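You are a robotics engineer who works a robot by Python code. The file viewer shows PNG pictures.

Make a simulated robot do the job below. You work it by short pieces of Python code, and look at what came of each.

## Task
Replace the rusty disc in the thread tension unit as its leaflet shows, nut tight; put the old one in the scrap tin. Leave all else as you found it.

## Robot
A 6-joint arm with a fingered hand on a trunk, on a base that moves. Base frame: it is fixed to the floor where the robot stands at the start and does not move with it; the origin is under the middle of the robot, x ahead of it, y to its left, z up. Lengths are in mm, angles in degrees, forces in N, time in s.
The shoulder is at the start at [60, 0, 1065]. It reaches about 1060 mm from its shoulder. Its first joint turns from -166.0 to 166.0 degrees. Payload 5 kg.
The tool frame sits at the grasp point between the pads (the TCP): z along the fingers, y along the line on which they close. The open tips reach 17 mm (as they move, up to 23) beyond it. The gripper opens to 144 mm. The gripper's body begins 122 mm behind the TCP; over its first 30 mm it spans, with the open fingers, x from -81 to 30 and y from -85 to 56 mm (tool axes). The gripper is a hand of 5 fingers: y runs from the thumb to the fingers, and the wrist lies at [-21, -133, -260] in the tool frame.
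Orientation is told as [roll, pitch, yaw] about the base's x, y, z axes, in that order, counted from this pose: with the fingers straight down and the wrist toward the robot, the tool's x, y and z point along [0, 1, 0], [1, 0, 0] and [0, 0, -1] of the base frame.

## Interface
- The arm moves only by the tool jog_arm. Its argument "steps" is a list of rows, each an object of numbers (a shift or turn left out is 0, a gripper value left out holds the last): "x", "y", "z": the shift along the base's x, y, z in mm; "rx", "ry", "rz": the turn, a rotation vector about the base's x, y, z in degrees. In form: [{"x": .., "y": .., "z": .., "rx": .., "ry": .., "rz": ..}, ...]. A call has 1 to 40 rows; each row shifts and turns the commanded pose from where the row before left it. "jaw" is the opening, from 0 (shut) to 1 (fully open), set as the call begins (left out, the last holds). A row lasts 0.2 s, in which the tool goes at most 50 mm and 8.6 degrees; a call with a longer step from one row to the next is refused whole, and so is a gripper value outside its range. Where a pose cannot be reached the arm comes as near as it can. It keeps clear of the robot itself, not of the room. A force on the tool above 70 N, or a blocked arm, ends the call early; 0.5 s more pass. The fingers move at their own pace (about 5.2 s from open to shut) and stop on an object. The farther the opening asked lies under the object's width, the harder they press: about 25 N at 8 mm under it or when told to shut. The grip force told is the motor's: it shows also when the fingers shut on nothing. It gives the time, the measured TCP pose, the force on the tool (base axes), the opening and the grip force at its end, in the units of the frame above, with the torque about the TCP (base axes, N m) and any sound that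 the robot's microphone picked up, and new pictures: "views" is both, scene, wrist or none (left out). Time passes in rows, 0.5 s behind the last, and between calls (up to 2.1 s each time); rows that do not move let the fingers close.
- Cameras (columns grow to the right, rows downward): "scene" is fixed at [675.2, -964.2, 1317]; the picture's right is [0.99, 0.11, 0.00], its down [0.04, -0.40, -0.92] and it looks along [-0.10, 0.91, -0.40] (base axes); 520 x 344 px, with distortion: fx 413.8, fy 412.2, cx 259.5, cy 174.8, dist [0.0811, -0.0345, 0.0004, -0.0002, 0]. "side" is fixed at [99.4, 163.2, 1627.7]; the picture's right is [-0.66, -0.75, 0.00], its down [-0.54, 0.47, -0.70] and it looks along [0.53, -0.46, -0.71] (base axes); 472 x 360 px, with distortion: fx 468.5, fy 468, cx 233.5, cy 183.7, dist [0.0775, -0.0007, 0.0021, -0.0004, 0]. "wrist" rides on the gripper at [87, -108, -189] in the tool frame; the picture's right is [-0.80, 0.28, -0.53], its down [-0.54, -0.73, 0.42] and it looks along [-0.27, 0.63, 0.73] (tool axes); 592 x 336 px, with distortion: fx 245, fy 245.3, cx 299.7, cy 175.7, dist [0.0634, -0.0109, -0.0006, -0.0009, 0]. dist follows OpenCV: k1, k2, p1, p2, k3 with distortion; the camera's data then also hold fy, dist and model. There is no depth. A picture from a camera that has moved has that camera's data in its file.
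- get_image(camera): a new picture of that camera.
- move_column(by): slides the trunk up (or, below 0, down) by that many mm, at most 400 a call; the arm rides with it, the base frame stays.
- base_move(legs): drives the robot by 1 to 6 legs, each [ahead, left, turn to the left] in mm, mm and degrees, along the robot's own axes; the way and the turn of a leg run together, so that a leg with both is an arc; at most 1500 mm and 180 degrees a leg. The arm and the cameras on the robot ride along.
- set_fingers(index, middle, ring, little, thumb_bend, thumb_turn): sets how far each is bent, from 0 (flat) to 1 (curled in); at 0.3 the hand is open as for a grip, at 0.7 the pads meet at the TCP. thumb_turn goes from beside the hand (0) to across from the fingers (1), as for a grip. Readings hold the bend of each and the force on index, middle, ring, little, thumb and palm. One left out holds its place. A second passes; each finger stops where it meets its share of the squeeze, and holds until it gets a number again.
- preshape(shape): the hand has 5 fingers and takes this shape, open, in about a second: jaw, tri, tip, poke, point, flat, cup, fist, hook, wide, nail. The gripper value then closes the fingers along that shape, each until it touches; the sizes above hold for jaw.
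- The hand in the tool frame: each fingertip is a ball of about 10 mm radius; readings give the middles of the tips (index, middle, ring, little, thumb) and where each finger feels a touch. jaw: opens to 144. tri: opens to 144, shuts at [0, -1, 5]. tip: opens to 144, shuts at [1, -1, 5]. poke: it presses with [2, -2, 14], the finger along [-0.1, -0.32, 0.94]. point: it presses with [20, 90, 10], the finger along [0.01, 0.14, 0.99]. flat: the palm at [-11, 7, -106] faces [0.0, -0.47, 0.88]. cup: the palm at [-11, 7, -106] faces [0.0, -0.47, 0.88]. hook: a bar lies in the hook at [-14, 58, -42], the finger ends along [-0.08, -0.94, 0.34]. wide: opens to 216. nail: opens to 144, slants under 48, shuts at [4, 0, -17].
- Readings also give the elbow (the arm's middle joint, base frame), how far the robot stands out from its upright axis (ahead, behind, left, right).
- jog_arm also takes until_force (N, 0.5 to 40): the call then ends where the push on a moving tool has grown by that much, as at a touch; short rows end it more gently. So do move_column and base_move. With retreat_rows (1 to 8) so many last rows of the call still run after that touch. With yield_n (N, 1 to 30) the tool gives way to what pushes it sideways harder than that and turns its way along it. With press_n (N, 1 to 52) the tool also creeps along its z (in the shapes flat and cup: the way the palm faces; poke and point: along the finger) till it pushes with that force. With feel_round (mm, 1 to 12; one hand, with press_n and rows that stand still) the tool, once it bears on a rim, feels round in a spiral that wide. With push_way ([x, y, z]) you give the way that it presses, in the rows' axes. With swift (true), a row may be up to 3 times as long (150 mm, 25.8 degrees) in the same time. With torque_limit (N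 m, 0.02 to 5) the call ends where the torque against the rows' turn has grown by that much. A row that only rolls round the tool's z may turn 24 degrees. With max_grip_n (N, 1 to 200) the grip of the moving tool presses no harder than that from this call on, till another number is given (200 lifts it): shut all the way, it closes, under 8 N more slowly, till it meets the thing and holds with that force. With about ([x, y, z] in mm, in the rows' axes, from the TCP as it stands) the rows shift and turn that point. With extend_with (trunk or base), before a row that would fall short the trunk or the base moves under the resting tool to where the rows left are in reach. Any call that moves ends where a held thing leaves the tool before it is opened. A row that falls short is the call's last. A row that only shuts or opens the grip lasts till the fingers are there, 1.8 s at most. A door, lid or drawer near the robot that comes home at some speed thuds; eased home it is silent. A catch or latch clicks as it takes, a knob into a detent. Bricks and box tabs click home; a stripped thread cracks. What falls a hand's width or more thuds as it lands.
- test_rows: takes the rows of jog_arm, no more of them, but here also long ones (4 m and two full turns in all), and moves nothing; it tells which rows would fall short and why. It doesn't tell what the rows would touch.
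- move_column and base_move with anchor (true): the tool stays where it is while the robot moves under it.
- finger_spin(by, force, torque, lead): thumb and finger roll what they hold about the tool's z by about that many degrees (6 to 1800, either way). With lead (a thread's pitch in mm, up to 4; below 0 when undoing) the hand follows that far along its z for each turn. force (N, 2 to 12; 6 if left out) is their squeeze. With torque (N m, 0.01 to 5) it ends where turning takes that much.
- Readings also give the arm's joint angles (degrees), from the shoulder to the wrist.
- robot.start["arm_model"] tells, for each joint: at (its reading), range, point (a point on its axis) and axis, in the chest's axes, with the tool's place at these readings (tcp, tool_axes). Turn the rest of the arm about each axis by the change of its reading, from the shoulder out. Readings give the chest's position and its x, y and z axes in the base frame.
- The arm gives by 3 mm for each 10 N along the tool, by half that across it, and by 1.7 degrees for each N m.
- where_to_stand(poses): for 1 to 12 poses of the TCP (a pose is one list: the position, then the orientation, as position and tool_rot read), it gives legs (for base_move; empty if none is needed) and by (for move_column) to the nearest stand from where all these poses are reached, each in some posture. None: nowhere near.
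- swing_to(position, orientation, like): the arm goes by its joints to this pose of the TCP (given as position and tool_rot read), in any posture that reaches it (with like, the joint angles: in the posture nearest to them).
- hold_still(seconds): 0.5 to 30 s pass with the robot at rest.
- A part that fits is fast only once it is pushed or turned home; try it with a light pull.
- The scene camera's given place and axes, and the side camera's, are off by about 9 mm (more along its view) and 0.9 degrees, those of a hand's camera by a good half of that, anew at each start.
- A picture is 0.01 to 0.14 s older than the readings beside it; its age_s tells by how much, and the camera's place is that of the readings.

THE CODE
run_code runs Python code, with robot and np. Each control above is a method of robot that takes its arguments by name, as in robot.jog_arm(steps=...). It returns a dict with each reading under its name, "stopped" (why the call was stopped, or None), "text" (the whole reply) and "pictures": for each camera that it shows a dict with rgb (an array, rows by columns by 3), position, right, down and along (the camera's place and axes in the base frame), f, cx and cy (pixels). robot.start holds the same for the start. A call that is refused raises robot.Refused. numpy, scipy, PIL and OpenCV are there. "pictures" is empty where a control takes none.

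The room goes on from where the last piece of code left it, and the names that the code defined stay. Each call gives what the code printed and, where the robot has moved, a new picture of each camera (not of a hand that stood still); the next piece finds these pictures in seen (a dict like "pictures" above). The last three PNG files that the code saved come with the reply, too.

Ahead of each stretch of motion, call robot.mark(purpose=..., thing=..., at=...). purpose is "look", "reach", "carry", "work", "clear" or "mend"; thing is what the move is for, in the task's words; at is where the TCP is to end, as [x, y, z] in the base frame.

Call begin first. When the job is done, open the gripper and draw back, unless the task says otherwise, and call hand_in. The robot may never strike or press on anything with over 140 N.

Request:
begin()

```text
The code runs in /workdir/runs/start0.
clock: 0.0
position: [298.0, -401.0, 1090.1]
tool_rot: [0.0, 0.0, 0.0]
contact_force: [0.3, -0.4, -0.4]
torque: [0.01, 0.04, 0.02]
gripper_width: 143.4
finger_force: 0.1
shape: jaw
bend: [0.3, 0.3, 0.3, 0.3, 0.3, 0.97]
finger forces: [0.0, 0.0, 0.0, 0.0, 0.0, 0.0]
fingertips: [[9.6, 81.1, 5.1], [-16.0, 82.2, 5.1], [-38.5, 83.6, -0.2], [-61.2, 80.8, -25.9], [0.6, -82.8, 3.3]]
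joint angles: [76.0, -1.8, 0.0, 106.8, 14.8, 82.5, -111.8]
elbow: [65.4, -29.4, 1418.8]
trunk travel left (down, up): [-474.0, 116.0]
robot x, y, heading: [0.4, 2.5, -0.2]
stands out: [406.0, 319.0, 319.0, 489.0]
chest position: [0.3, -0.5, 1063.5]
chest axes: [[1.0, 0.0, 0.0], [0.0, 1.0, 0.0006], [0.0, -0.0006, 1.0]]
at 0 s; pictures: scene, wrist, side
```

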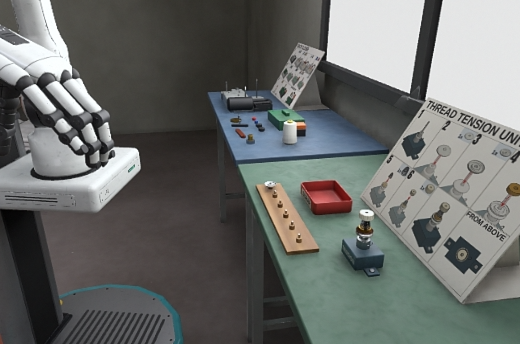

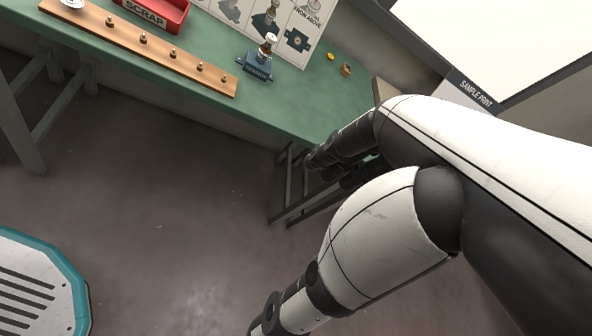

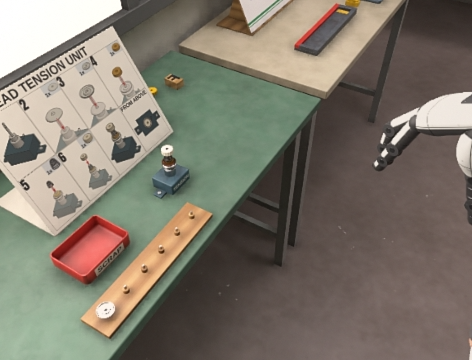

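```python
from PIL import Image
import cv2, json
S=robot.start
print(S.keys())
for k,v in S.items():
    if k not in('pictures','text'): print(k,v)
P=S['pictures']
for c in P:
    print(c,{k:v for k,v in P[c].items() if k!='rgb'})
def crop(pic,box,s,name):
    im=Image.fromarray(pic['rgb'] if isinstance(pic,dict) else pic).crop(box)
    im=im.resize((int(im.width*s),int(im.height*s)),Image.BICUBIC); im.save(name)
crop(P['scene'],(340,85,520,315),5,'a.png')
crop(P['side'],(0,20,200,240),5,'b.png')
crop(P['wrist'],(30,0,370,130),4,'c.png')
```

```text
dict_keys(['stopped', 'text', 'clock', 'position', 'tool_rot', 'contact_force', 'torque', 'gripper_width', 'finger_force', 'shape', 'bend', 'finger forces', 'fingertips', 'joint angles', 'elbow', 'trunk travel left (down, up)', 'robot x, y, heading', 'stands out', 'chest position', 'chest axes', 'pictures', 'arm_model'])
stopped None
clock 0.0
position [298.0, -401.0, 1090.1]
tool_rot [0.0, 0.0, 0.0]
contact_force [0.3, -0.4, -0.4]
torque [0.01, 0.04, 0.02]
gripper_width 143.4
finger_force 0.1
shape jaw
bend [0.3, 0.3, 0.3, 0.3, 0.3, 0.97]
finger forces [0.0, 0.0, 0.0, 0.0, 0.0, 0.0]
fingertips [[9.6, 81.1, 5.1], [-16.0, 82.2, 5.1], [-38.5, 83.6, -0.2], [-61.2, 80.8, -25.9], [0.6, -82.8, 3.3]]
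joint angles [76.0, -1.8, 0.0, 106.8, 14.8, 82.5, -111.8]
elbow [65.4, -29.4, 1418.8]
trunk travel left (down, up) [-474.0, 116.0]
robot x, y, heading [0.4, 2.5, -0.2]
stands out [406.0, 319.0, 319.0, 489.0]
chest position [0.3, -0.5, 1063.5]
chest axes [[1.0, 0.0, 0.0], [0.0, 1.0, 0.0006], [0.0, -0.0006, 1.0]]
arm_model {'at': [75.97, -1.84, 0.0, 106.83, 14.81, 82.53, -111.77], 'range': [[-164.0, 164.0], [-84.0, 118.0], [0.0, 0.0], [2.0, 147.0], [-164.0, 164.0], [-164.0, 164.0], [-172.0, 172.0]], 'point': [[60.0, 0.5, -171.4], [60.0, 0.6, 0.2], [59.2, 4.0, 106.3], [66.7, -26.1, 355.1], [99.9, -159.0, 359.0], [165.3, -420.5, 287.0], [207.4, -420.5, 231.1]], 'axis': [[0.0, -0.0006, -1.0], [0.9702, 0.2425, -0.0001], [0.0, 0.0, 0.0], [0.9702, 0.2425, -0.0001], [0.2342, -0.9373, -0.2581], [0.9432, -0.3212, 0.0846], [0.6018, -0.0006, -0.7987]], 'slides': [False, False, False, False, False, False, False], 'tcp': [298.6, -399.3, 26.7], 'tool_axes': [[0.0001, 1.0, -0.0007], [1.0, -0.0001, -0.0001], [-0.0001, -0.0007, -1.0]]}
scene {'position': array([ 675.2, -964.2, 1317. ]), 'right': array([0.9938, 0.1111, 0.    ]), 'down': array([ 0.0448, -0.4008, -0.915 ]), 'along': array([-0.1016,  0.9094, -0.4033]), 'f': 413.8, 'cx': 259.5, 'cy': 174.8, 'fy': 412.2, 'dist': array([ 0.0811, -0.0345,  0.0004, -0.0002,  0.    ]), 'model': 'radial', 'age_s': 0.023}
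wrist {'position': array([ 191.4, -313.1, 1279. ]), 'right': array([ 0.2841, -0.7972,  0.5327]), 'down': array([-0.7254, -0.5421, -0.4242]), 'along': array([ 0.6269, -0.2658, -0.7323]), 'f': 245.0, 'cx': 299.7, 'cy': 175.7, 'fy': 245.3, 'dist': array([ 0.0634, -0.0109, -0.0006, -0.0009,  0.    ]), 'model': 'radial', 'age_s': 0.03}
side {'position': array([  99.4,  163.2, 1627.7]), 'right': array([-0.6586, -0.7525,  0.    ]), 'down': array([-0.5369,  0.47  , -0.7006]), 'along': array([ 0.5272, -0.4614, -0.7136]), 'f': 468.5, 'cx': 233.5, 'cy': 183.7, 'fy': 468.0, 'dist': array([ 0.0775, -0.0007,  0.0021, -0.0004,  0.    ]), 'model': 'radial', 'age_s': 0.056}
at 0 s; pictures: a.png, b.png, c.png
```

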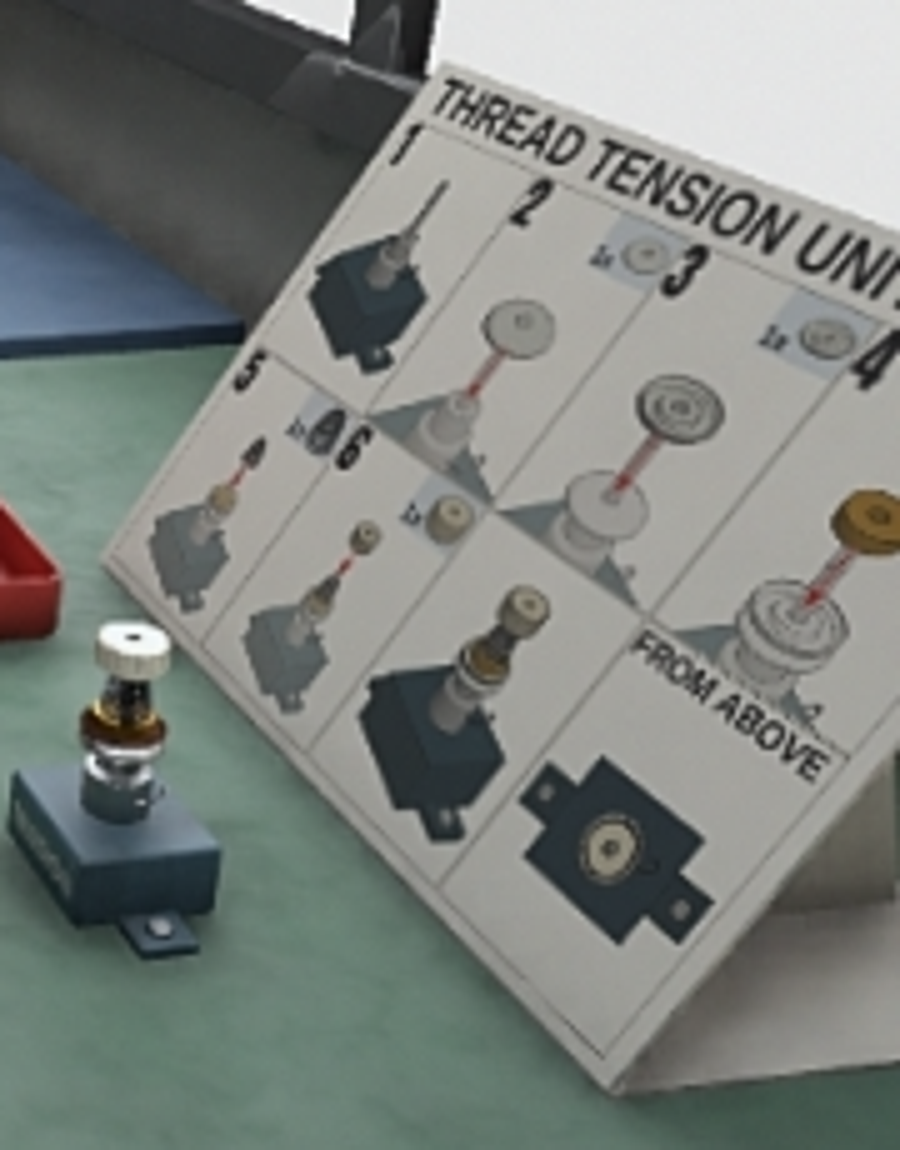

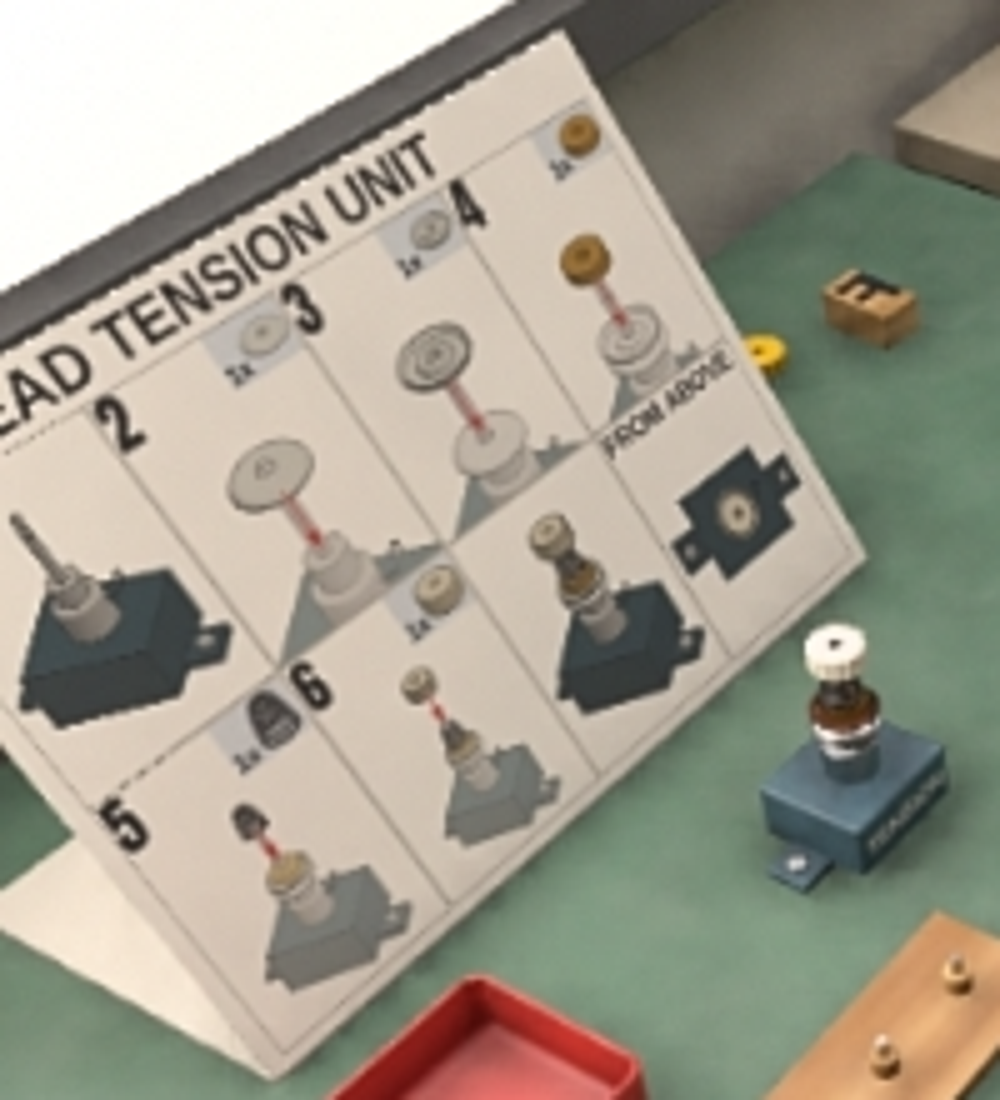

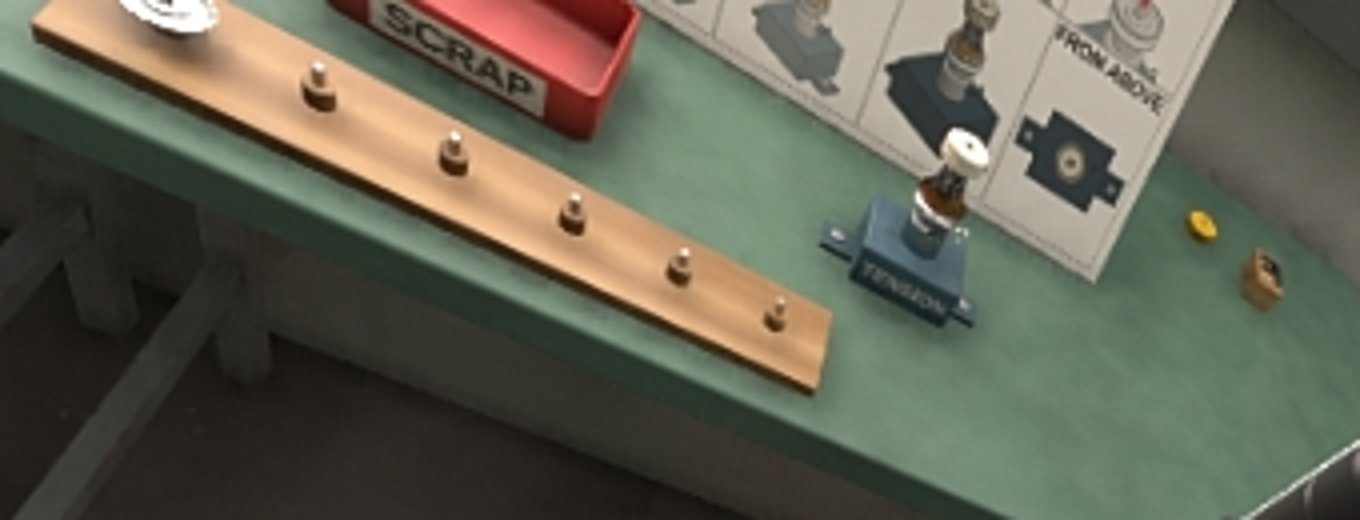

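```python
def grab(cam,n=6):
    ims=[]
    for i in range(n):
        r=robot.get_image(camera=cam); p=r['pictures'][cam]; ims.append(p['rgb'].astype(float))
    p=dict(p); p['f64']=np.mean(ims,0); p['rgb']=np.clip(p['f64']+.5,0,255).astype(np.uint8); p['sd']=np.std(ims,0).mean()
    return p
A0={c:grab(c,8) for c in('scene','side','wrist')}
print({c:A0[c]['sd'] for c in A0})
r=robot.get_image(camera='side');print(r['text'])
from PIL import ImageDraw
def zoom(pic,box,s,name=None,grid=10,pts=None):
    a=pic['rgb'] if isinstance(pic,dict) else pic
    im=Image.fromarray(a).crop(box); im=im.resize((int(im.width*s),int(im.height*s)),Image.BICUBIC)
    d=ImageDraw.Draw(im)
    if grid:
        for x in range((box[0]//grid+1)*grid,box[2],grid):
            X=(x-box[0]+.5)*s; d.line([(X,0),(X,8)],fill=(255,255,0)); d.text((X+2,8),str(x),fill=(255,255,0))
            for y in range((box[1]//grid+1)*grid,box[3],grid):
                Y=(y-box[1]+.5)*s; d.point([(X,Y),(X+1,Y),(X-1,Y),(X,Y+1),(X,Y-1)],fill=(0,255,255))
        for y in range((box[1]//grid+1)*grid,box[3],grid):
            Y=(y-box[1]+.5)*s; d.line([(0,Y),(8,Y)],fill=(255,255,0)); d.text((10,Y-5),str(y),fill=(255,255,0))
    if pts is not None:
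        for u,v in pts:
            X=(u-box[0]+.5)*s;Y=(v-box[1]+.5)*s; d.ellipse([X-1.2,Y-1.2,X+1.2,Y+1.2],fill=(255,0,255))
    if name: im.save(name)
    return im
zoom(A0['scene'],(335,200,395,282),14,'a.png')
zoom(A0['side'],(145,138,200,205),16,'b.png')
zoom(A0['side'],(75,195,220,345),7,'c.png')
```

```text
{'scene': np.float64(0.6890048235411893), 'side': np.float64(0.6836774549935307), 'wrist': np.float64(3.9780074699765313)}
taken
at 0 s; pictures: a.png, b.png, c.png
```

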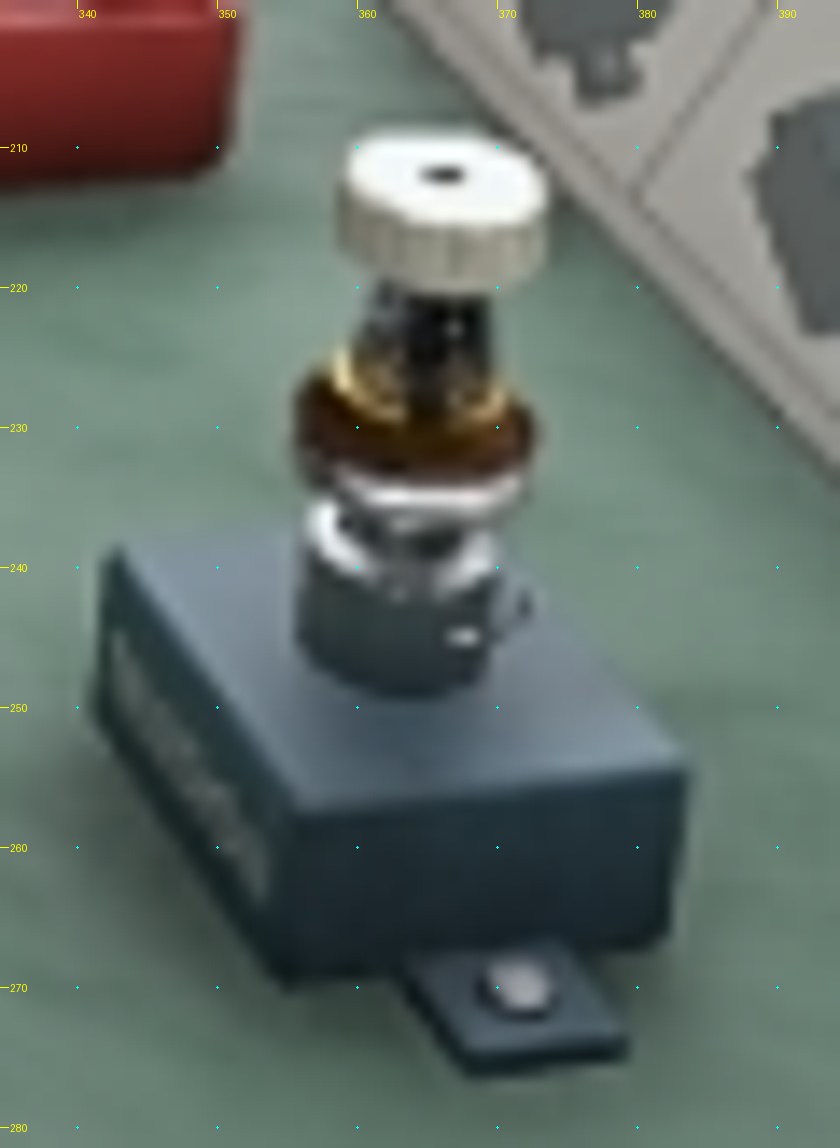

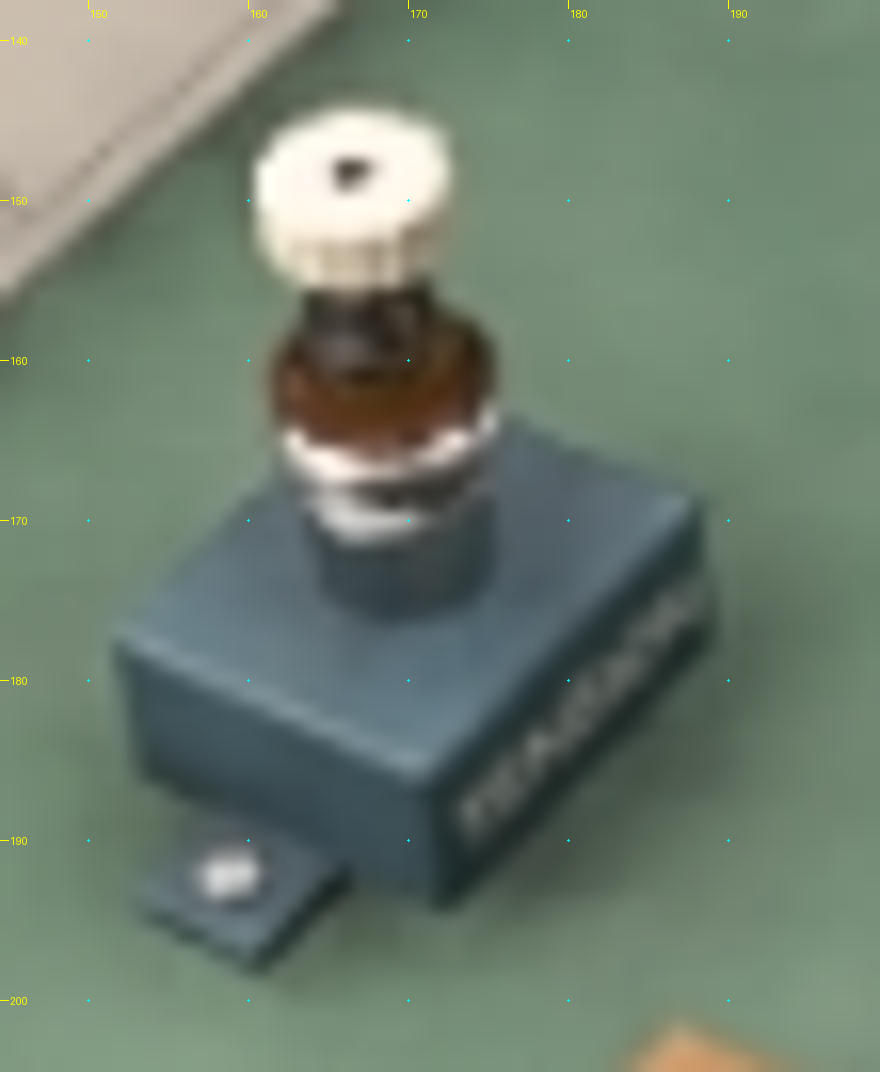

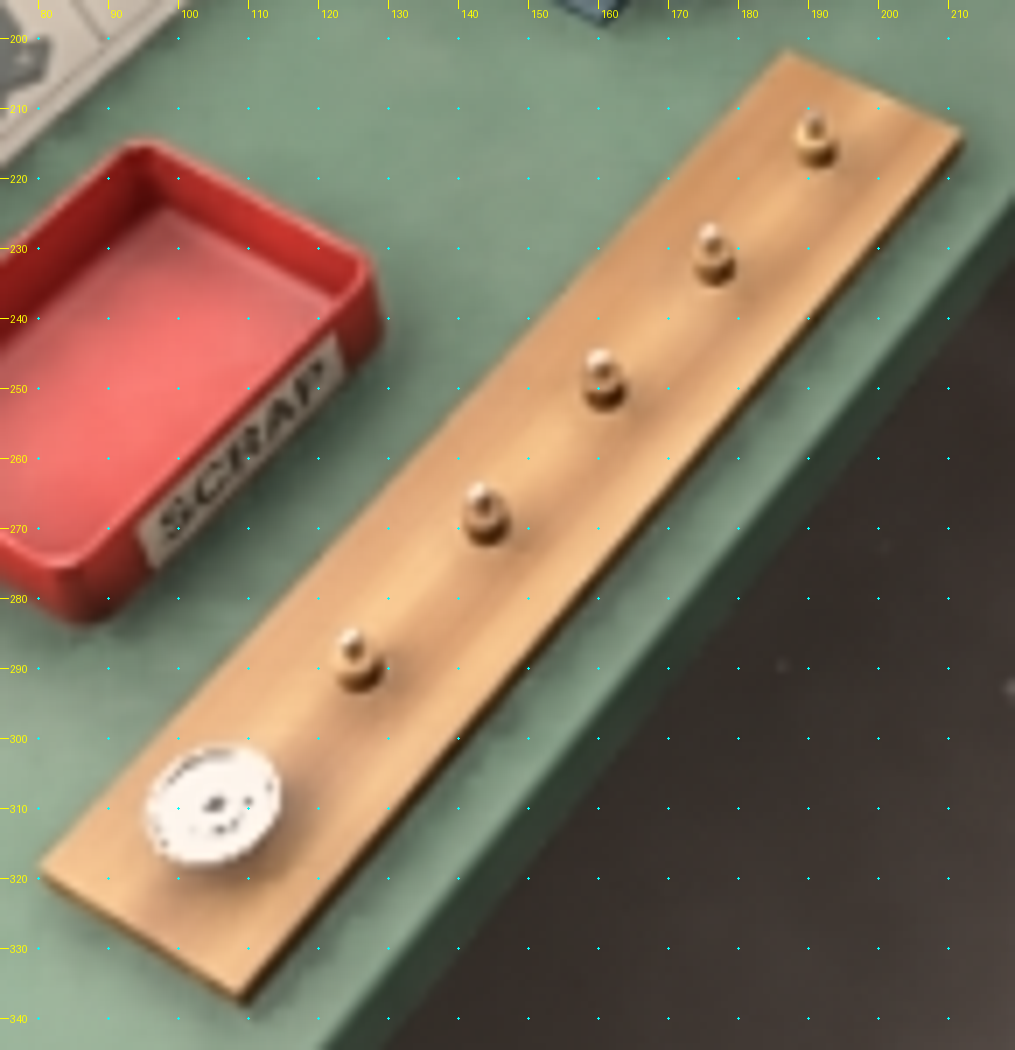

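```python
zoom(A0['scene'],(250,172,360,262),10,'a.png')
zoom(A0['wrist'],(30,0,170,70),10,'b.png')
zoom(A0['wrist'],(160,20,300,105),10,'c.png')
```

```text
at 0 s; pictures: a.png, b.png, c.png
```

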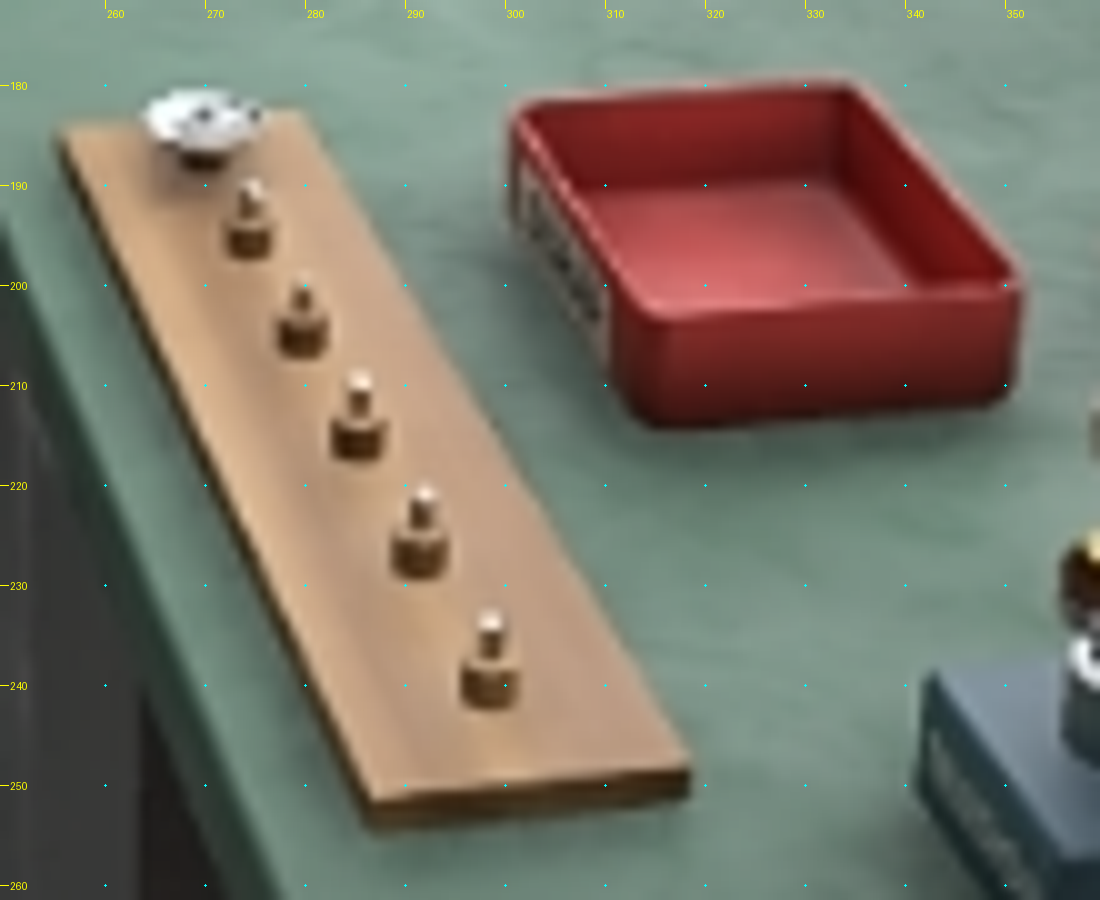

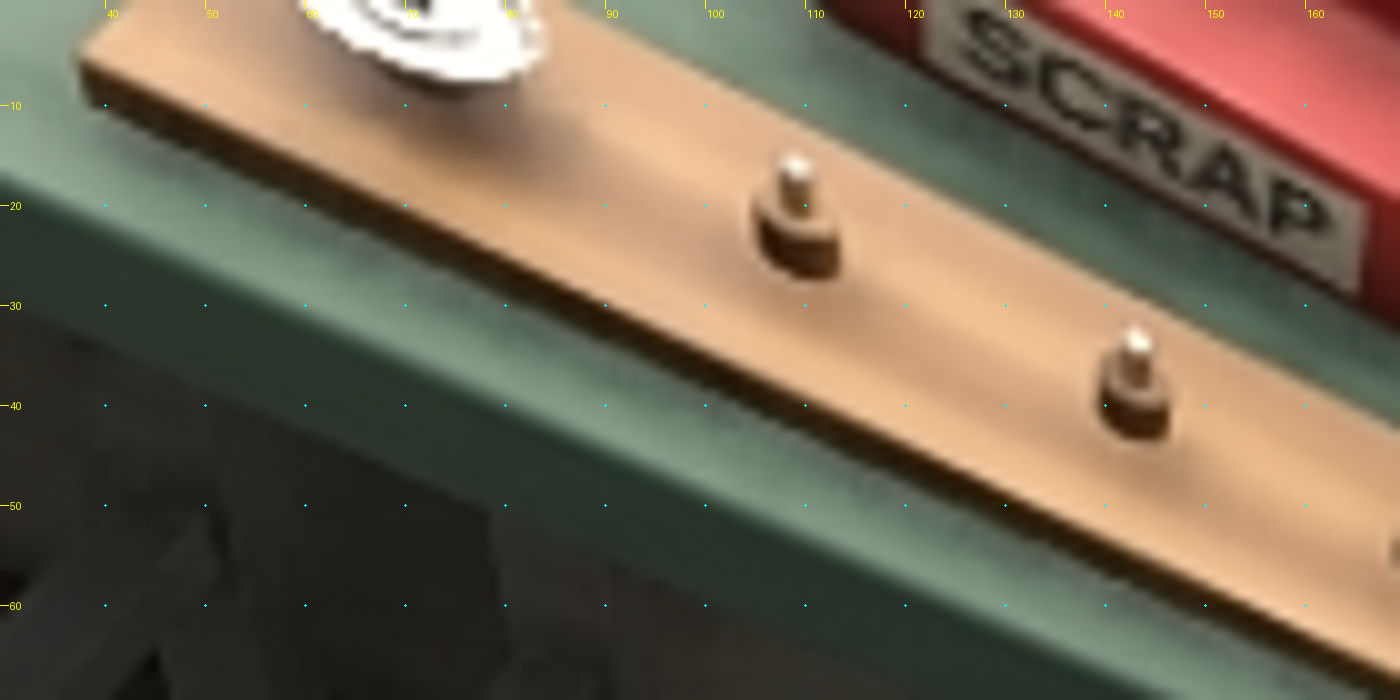

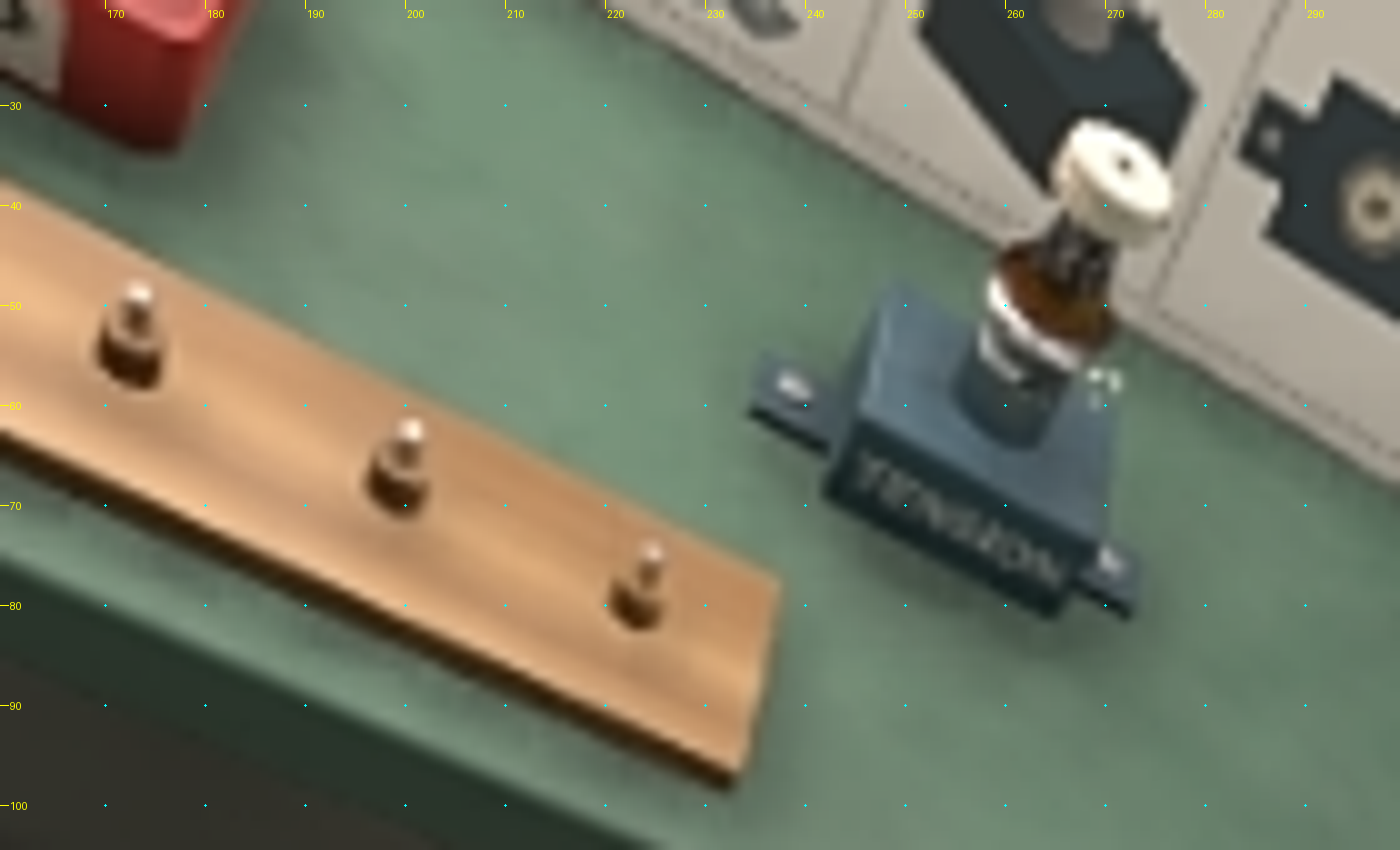

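```python
from scipy.spatial.transform import Rotation as Rot
from scipy.optimize import least_squares
np.set_printoptions(precision=2,suppress=True,linewidth=160)
R0=np.array([[0,1,0],[1,0,0],[0,0,-1.]]).T
def Rtool(rpy): return Rot.from_euler('xyz',rpy,degrees=True).as_matrix()@R0
def rpy_of(R): return Rot.from_matrix(R@R0.T).as_euler('xyz',degrees=True)
def camR(p):
    M=np.array([p['right'],p['down'],p['along']]).T
    U,_,V=np.linalg.svd(M); return U@V
CORR={c:np.zeros(6) for c in('scene','side','wrist')}
for c in A0: A0[c]['cam']=c
def campose(p,corr=None):
    d=(corr or CORR)[p['cam']]; R=camR(p)
    return p['position']+R@d[:3], R@Rot.from_rotvec(np.radians(d[3:])).as_matrix()
def proj(p,X,corr=None):
    C,R=campose(p,corr); Y=(np.atleast_2d(X)-C)@R
    x=Y[:,0]/Y[:,2];y=Y[:,1]/Y[:,2];k1,k2,p1,p2,k3=p['dist'];r2=x*x+y*y;f=1+k1*r2+k2*r2*r2
    xd=x*f+2*p1*x*y+p2*(r2+2*x*x);yd=y*f+p1*(r2+2*y*y)+2*p2*x*y
    return np.stack([p['f']*xd+p['cx'],p['fy']*yd+p['cy']],1)
def ray(p,uv):
    K=np.array([[p['f'],0,p['cx']],[0,p['fy'],p['cy']],[0,0,1]])
    n=cv2.undistortPoints(np.array([[uv]],float),K,p['dist'])[0,0]; C,R=campose(p)
    d=R@np.array([n[0],n[1],1]); return C,d/np.linalg.norm(d)
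def atz(p,uv,z):
    C,d=ray(p,uv); return C+d*(z-C[2])/d[2]
def tri(obs):
    A=np.zeros((3,3));b=np.zeros(3)
    for p,uv in obs:
        C,d=ray(p,uv);M=np.eye(3)-np.outer(d,d);A+=M;b+=M@C
    return np.linalg.solve(A,b)
sc,sd,w0=A0['scene'],A0['side'],A0['wrist']
OBS={
'p1':[(sc,(298.6,233.7)),(sd,(190.7,211.0)),(w0,(224.8,74.8))],
'p2':[(sc,(292.0,221.0)),(sd,(175.9,227.8)),(w0,(200.6,62.5))],
'p3':[(sc,(285.5,209.6)),(sd,(160.0,245.7)),(w0,(173.4,48.9))],
'p4':[(sc,(279.8,199.3)),(sd,(142.9,264.9)),(w0,(143.2,33.5))],
'p5':[(sc,(274.7,190.2)),(sd,(124.5,285.8)),(w0,(109.0,16.1))],
'nut':[(sc,(366.2,211.9)),(sd,(166.5,148.2)),(w0,(271.8,35.9))],
'B1':[(sc,(318.6,248.0)),(sd,(186.8,201.5)),(w0,(237.5,77.5))],
'B2':[(sc,(286.5,251.6)),(sd,(212.2,213.0)),(w0,(233.5,96.3))],
'B3':[(sc,(255.3,184.3)),(sd,(109.3,336.2)),(w0,(37.2,5.2))],
'B4':[(sc,(279.5,182.5)),(sd,(80,318))],
'sL':[(sd,(158.8,192.1)),(w0,(238.8,58.0))],
'sR':[(sc,(371.6,269.8)),(w0,(270.5,75.7))],
'U1':[(sc,(342.3,238.5)),(sd,(170.8,185.8)),(w0,(245.8,60.5))],
'U2':[(sc,(355.6,257.2)),(sd,(188.6,168.3)),(w0,(269,73.3))],
}
PRI={'scene':[5,5,9,.55,.55,.55],'side':[5,5,9,.55,.55,.55],'wrist':[3,3,5,.35,.35,.35]}
def bundle(extra=None,sig=.4):
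    names=list(OBS); cams=list(CORR)
    x0=np.concatenate([CORR[c] for c in cams]+[tri([(o[0],o[1]) for o in OBS[n]]) for n in names])
    def un(x): return {c:x[6*i:6*i+6] for i,c in enumerate(cams)},{n:x[18+3*i:21+3*i] for i,n in enumerate(names)}
    def res(x):
        co,X=un(x); r=[co[c]/PRI[c] for c in cams]
        for n in names:
            for o in OBS[n]: r.append((proj(o[0],X[n],co)[0]-o[1])/(o[2] if len(o)>2 else sig))
        if extra: r+=extra(co,X)
        return np.concatenate(r)
    s=least_squares(res,x0,loss='soft_l1',f_scale=2); co,X=un(s.x); CORR.update(co)
    cov=np.linalg.inv(s.jac.T@s.jac); _,SD=un(np.sqrt(np.diag(cov)))
    print('cost',s.cost,co)
    for n in names: print(n,X[n],SD[n],[np.round(proj(o[0],X[n])[0]-o[1],1).tolist() for o in OBS[n]])
    return X
def ex(co,X):
    return [np.array([X['p%d'%i][2]-X['p1'][2] for i in range(2,6)])/.3,np.array([X['B%d'%i][2]-X['B1'][2] for i in range(2,5)])/.3,np.array([X['sL'][2]-X['sR'][2],X['U1'][2]-X['U2'][2]])/.3]
X=bundle(ex)
print('tin',tri([(sc,(313,203)),(sd,(127.5,232))]),tri([(sc,(352,199.5)),(sd,(94,214))]),tri([(sc,(300.5,182.5)),(sd,(83.5,276))]))
print('leaflet',tri([(sc,(462,303)),(sd,(173,131))]),tri([(sc,(360,198)),(sd,(54,235))]))
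```

```text
cost 5.246970122083632 {'scene': array([ 1.21, -1.68,  3.15,  0.46,  0.08, -0.14]), 'side': array([-1.6 , -1.68, -0.65,  0.05, -0.45,  0.1 ]), 'wrist': array([-0.13,  1.59,  0.57, -0.18,  0.14, -0.03])}
p1 [ 675.81 -204.28  857.94] [4.92 4.1  5.24] [[0.0, 0.0], [0.0, 0.1], [0.1, -0.0]]
p2 [ 659.61 -152.58  857.93] [4.9  4.23 5.24] [[-0.2, 0.1], [-0.1, -0.1], [-0.0, -0.0]]
p3 [ 642.66 -100.77  857.94] [4.89 4.42 5.25] [[-0.1, 0.1], [0.0, -0.1], [-0.0, -0.1]]
p4 [626.12 -49.08 857.96] [4.88 4.67 5.25] [[0.0, 0.2], [0.0, -0.1], [-0.1, -0.0]]
p5 [609.44   2.73 857.92] [4.88 4.97 5.25] [[-0.0, -0.0], [-0.0, -0.2], [-0.1, 0.1]]
nut [ 802.04 -239.53  937.27] [5.54 4.24 4.92] [[-0.0, 0.0], [-0.0, -0.1], [-0.1, 0.1]]
B1 [ 718.22 -224.19  839.34] [5.23 4.2  5.41] [[0.1, -0.2], [0.2, 0.1], [0.1, -0.1]]
B2 [ 653.31 -245.45  839.37] [4.76 3.99 5.4 ] [[0.2, -0.1], [-0.0, 0.1], [-0.0, 0.3]]
B3 [550.07  73.3  839.36] [4.74 5.46 5.42] [[-0.2, 0.0], [-0.1, 0.2], [0.2, -0.0]]
B4 [616.54  94.69 839.32] [5.26 5.65 5.43] [[0.1, -0.2], [0.1, 0.1]]
sL [ 787.69 -194.43  836.72] [5.9  4.47 5.71] [[0.0, -0.0], [-0.0, -0.0]]
sR [ 816.13 -283.72  836.73] [5.85 4.45 5.71] [[-0.1, 0.2], [0.1, -0.3]]
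U1 [ 765.18 -216.07  860.61] [5.49 4.31 5.39] [[0.1, -0.1], [0.2, -0.1], [-0.2, -0.1]]
U2 [ 784.92 -280.22  860.64] [5.54 4.25 5.39] [[-0.0, -0.1], [-0.4, 0.2], [0.3, 0.3]]
tin [708.54 -68.39 864.67] [800.57 -41.1  864.74] [675.39  50.28 862.52]
leaflet [ 954.38 -353.86  833.23] [832.99  42.27 830.51]
at 0 s; pictures: none, as the robot has not moved
```

```python
poses=[[802,-240,900,0,0,18],[802,-240,1000,0,0,18],[676,-204,852,0,0,18],[593,54,852,0,0,18],[738,5,860,0,0,18]]
print(robot.where_to_stand(poses=poses)['text'])
print(robot.test_rows(steps=[dict(x=504,y=161,z=-90,rz=18),dict(z=-100),dict(z=60),dict(x=-209,y=294),dict(z=-110)])['text'])
robot.mark(purpose='reach',thing='nut',at=[802,-240,937])
r=robot.preshape(shape='tip');print(r['text'])
```

```text
legs: [[75.0, -75.0, 0.0]]
by: 0.0
every row is in reach
fingertips at the last pose, as now bent (base frame): [[668.0, 89.0, 846.0], [677.0, 65.0, 845.0], [685.0, 44.0, 851.0], [689.0, 22.0, 877.0], [515.0, 29.0, 848.0]]
clock: 0.9
position: [297.7, -400.7, 1089.9]
tool_rot: [0.0, 0.0, -0.1]
contact_force: [0.6, 0.2, -0.3]
torque: [-0.03, -0.02, -0.01]
gripper_width: 140.1
finger_force: 0.0
shape: tip
bend: [0.32, 0.9, 0.94, 0.92, 0.31, 0.97]
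finger forces: [0.0, 0.0, 0.0, 0.1, 0.1, 0.0]
fingertips: [[-0.2, 75.8, 5.9], [-13.5, -4.7, -59.5], [-35.4, -9.2, -76.1], [-52.0, -12.5, -78.8], [0.6, -82.8, 3.3]]
joint angles: [76.0, -1.9, 0.0, 107.0, 14.9, 82.4, -111.7]
elbow: [67.0, -26.5, 1419.7]
trunk travel left (down, up): [-474.0, 116.0]
robot x, y, heading: [0.4, 2.5, -0.2]
stands out: [388.0, 319.0, 319.0, 489.0]
chest position: [0.2, -0.5, 1063.5]
chest axes: [[1.0, 0.0, 0.0], [0.0, 1.0, 0.0006], [0.0, -0.0006, 1.0]]
at 1 s; pictures: scene, wrist, side
```

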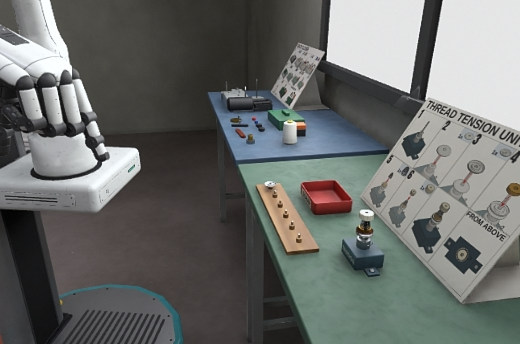

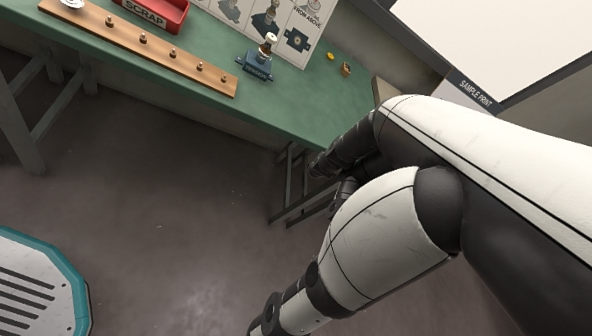

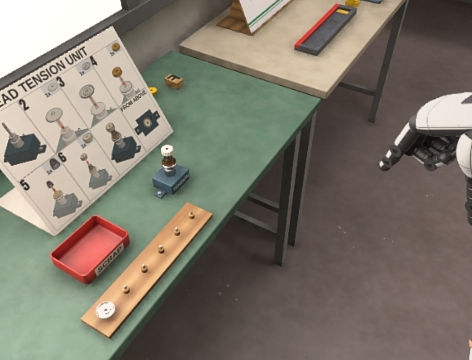

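```python
AM=S['arm_model']
def fk(q):
    T=np.eye(4)
    for i in range(7):
        a=np.array(AM['axis'][i])
        if np.linalg.norm(a)<.5: continue
        R=Rot.from_rotvec(a/np.linalg.norm(a)*np.radians(q[i]-AM['at'][i])).as_matrix();p=np.array(AM['point'][i])
        M=np.eye(4);M[:3,:3]=R;M[:3,3]=p-R@p;T=T@M
    return T[:3,:3]@np.array(AM['tcp'])+T[:3,3]+np.array(S['chest position']),T[:3,:3]@np.array(AM['tool_axes']).T
def ik(p,yaw,q0=None):
    Rt=Rtool([0,0,yaw])
    def f(q):
        P_,R=fk(q);return np.concatenate([P_-p,500*Rot.from_matrix(R@Rt.T).as_rotvec(),[q[2]]])
    s=least_squares(f,np.array(AM['at'] if q0 is None else q0,float));return s.x,s.cost
for yaw in(-20,0,18,35):
    print('yaw',yaw, robot.where_to_stand(poses=[p[:5]+[yaw] for p in poses])['text'].replace('\n',' '))
    for p in poses: print(p[:3],*ik(np.array(p[:3]),yaw))
```

```text
yaw -20 legs: [[75.0, 0.0, 0.0]] by: 0.0
[802, -240, 900] [19.41 40.71 -0.   75.5  -8.64 31.04 -6.75] 4.900464548081936e-25
[802, -240, 1000] [ 19.42  35.9   -0.    68.92 -12.06  44.39 -10.62] 4.423548404618285e-24
[676, -204, 852] [ 20.29  25.86   0.   107.42  -1.67  11.24  -4.16] 5.34072074476921e-25
[593, 54, 852] [-11.23  12.32  -0.   127.59 116.88 -22.58 -80.78] 4.119303630811023e-26
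[738, 5, 860] [  -3.19   29.1    -0.    100.86  143.36  -23.65 -114.34] 1.6792352718595276e-19
yaw 0 legs: [[75.0, -75.0, 0.0]] by: 0.0
[802, -240, 900] [ 23.26  43.54  -0.    70.74  15.37  39.08 -50.58] 5.404157514098047e-21
[802, -240, 1000] [ 23.27  39.11   0.    63.79   6.41  51.49 -47.1 ] 5.405354180394651e-26
[676, -204, 852] [  25.05   28.1    -0.    103.86  233.93  -23.23 -240.85] 3.255930914349891e-26
[593, 54, 852] [  -4.66   11.4    -0.    128.87  136.69   -4.57 -130.72] 8.97766109259516e-22
[738, 5, 860] [  1.74  28.93   0.   101.13   0.98  15.01  -9.76] 3.561844192698125e-22
yaw 18 legs: [[75.0, -75.0, 0.0]] by: 0.0
[802, -240, 900] [ 25.9   48.98  -0.    61.41  20.48  54.6  -77.57] 1.2002661570364226e-24
[802, -240, 1000] [ 25.9   45.4   -0.    53.4   11.91  66.38 -73.29] 1.5156432563771458e-26
[676, -204, 852] [ 28.2   32.02   0.    97.49  40.9   39.44 -95.68] 1.6741114723573007e-25
[593, 54, 852] [  1.07  12.92   0.   126.76  63.58  14.26 -85.66] 9.556495094028312e-23
[738, 5, 860] [  5.81  31.04  -0.    97.73  34.87  25.08 -64.87] 4.721189025790296e-22
yaw 35 legs: [[150.0, -150.0, 0.0]] by: 0.0
[802, -240, 900] [ 27.4   57.24   0.    46.88  16.65  73.35 -96.56] 2.32193039182273e-23
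[802, -240, 1000] [ 27.4   56.    -0.    35.14   8.71  86.62 -93.23] 9.964374345693325e-27
[676, -204, 852] [  29.89   36.98   -0.     89.22   33.18   55.26 -111.06] 5.759434218977687e-22
[593, 54, 852] [   5.26   16.09    0.    122.26   56.74   29.66 -103.48] 6.65714996057481e-26
[738, 5, 860] [  8.73  34.77   0.    91.59  36.89  40.12 -89.39] 2.6631133112217904e-19
at 1 s; pictures: scene, wrist, side
```

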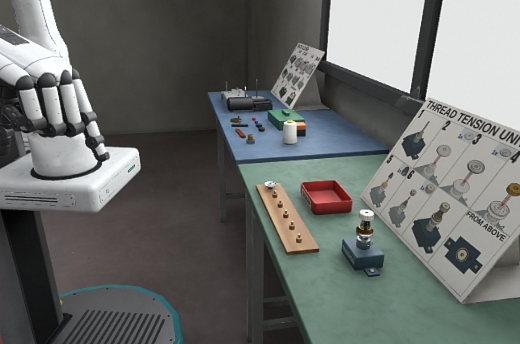

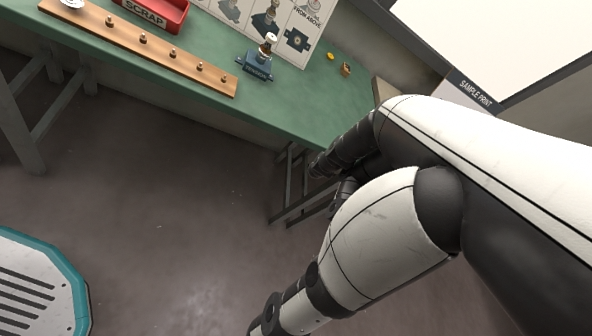

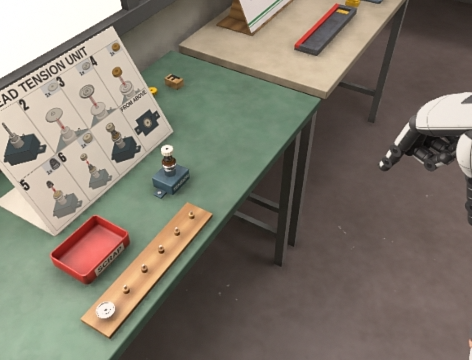

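```python
L=r
def show(r,full=False):
    global L; L=r
    if full: print(r['text']); return
    print('t',r['clock'],'stop',r['stopped'],'pos',r['position'],r['tool_rot'],'F',r['contact_force'],'T',r['torque'],'w',r['gripper_width'],'ff',r['finger_force'],r['finger forces'],'tips',r['fingertips'][0],r['fingertips'][4])
    ex_=[k for k in r if k not in S]
    for k in ex_: print('  ',k,r[k])
def path_rows(pts,dyaw=0,vmax=40,amax=14,round_=0):
    pts=np.array(pts,float)
    if round_ and len(pts)>2:
        out=[pts[0]]
        for i in range(1,len(pts)-1):
            a,b,c=pts[i-1],pts[i],pts[i+1]
            ra=min(round_,np.linalg.norm(b-a)/(1 if i==1 else 2));rc=min(round_,np.linalg.norm(c-b)/(1 if i==len(pts)-2 else 2))
            A=b+(a-b)/np.linalg.norm(a-b)*ra;C=b+(c-b)/np.linalg.norm(c-b)*rc
            for t in np.linspace(0,1,9): out.append((1-t)**2*A+2*t*(1-t)*b+t*t*C)
        out.append(pts[-1]);pts=np.array(out)
    s=np.r_[0,np.cumsum(np.linalg.norm(np.diff(pts,axis=0),axis=1)+1e-9)];D=s[-1]
    for n in range(1,41):
        v=np.minimum(vmax,amax*np.minimum(np.arange(n)+.6,n-np.arange(n)-.4))
        if v.sum()>=D and abs(dyaw)*v.max()/v.sum()<7: break
    u=np.r_[0,np.cumsum(v)]/v.sum()
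    Q=np.stack([np.interp(u*D,s,pts[:,k]) for k in range(3)],1)
    return [dict(x=float(d[0]),y=float(d[1]),z=float(d[2]),rz=float(dyaw*du)) for d,du in zip(np.diff(Q,axis=0),np.diff(u))]
CMD=np.array([298.,-401,1090])
def go(*pts,dyaw=0,vmax=40,amax=14,round_=25,still=0,**kw):
    global CMD
    rows=path_rows([CMD]+list(pts),dyaw,vmax,amax,round_)+[dict(x=0)]*still
    r=robot.jog_arm(steps=rows,**kw); CMD=np.array(pts[-1],float); show(r); return r
def snap(n=6,cams=('scene','side','wrist')):
    d={}
    for c in cams:
        d[c]=grab(c,n if c=='wrist' else 3); d[c]['cam']=c
    d['r']=L; return d
r=go([660,-275,1000],dyaw=20,jaw=50/144)
A1=snap()
zoom(A1['wrist'],(0,0,592,336),2.5,'a.png',grid=50)
```

```text
t 4.7 stop None pos [661.6, -273.0, 1000.9] [0.1, 0.0, 19.8] F [-0.3, -0.3, -0.2] T [-0.04, -0.04, 0.02] w 50.5 ff 0.2 [0.1, 0.0, 0.0, 0.1, 0.0, 0.1] tips [1.0, 34.4, 5.5] [0.7, -35.8, 3.9]
   joints allow a turn about the tool's z of [40.0, -60.0]
at 5 s; pictures: scene, wrist, side, a.png
```

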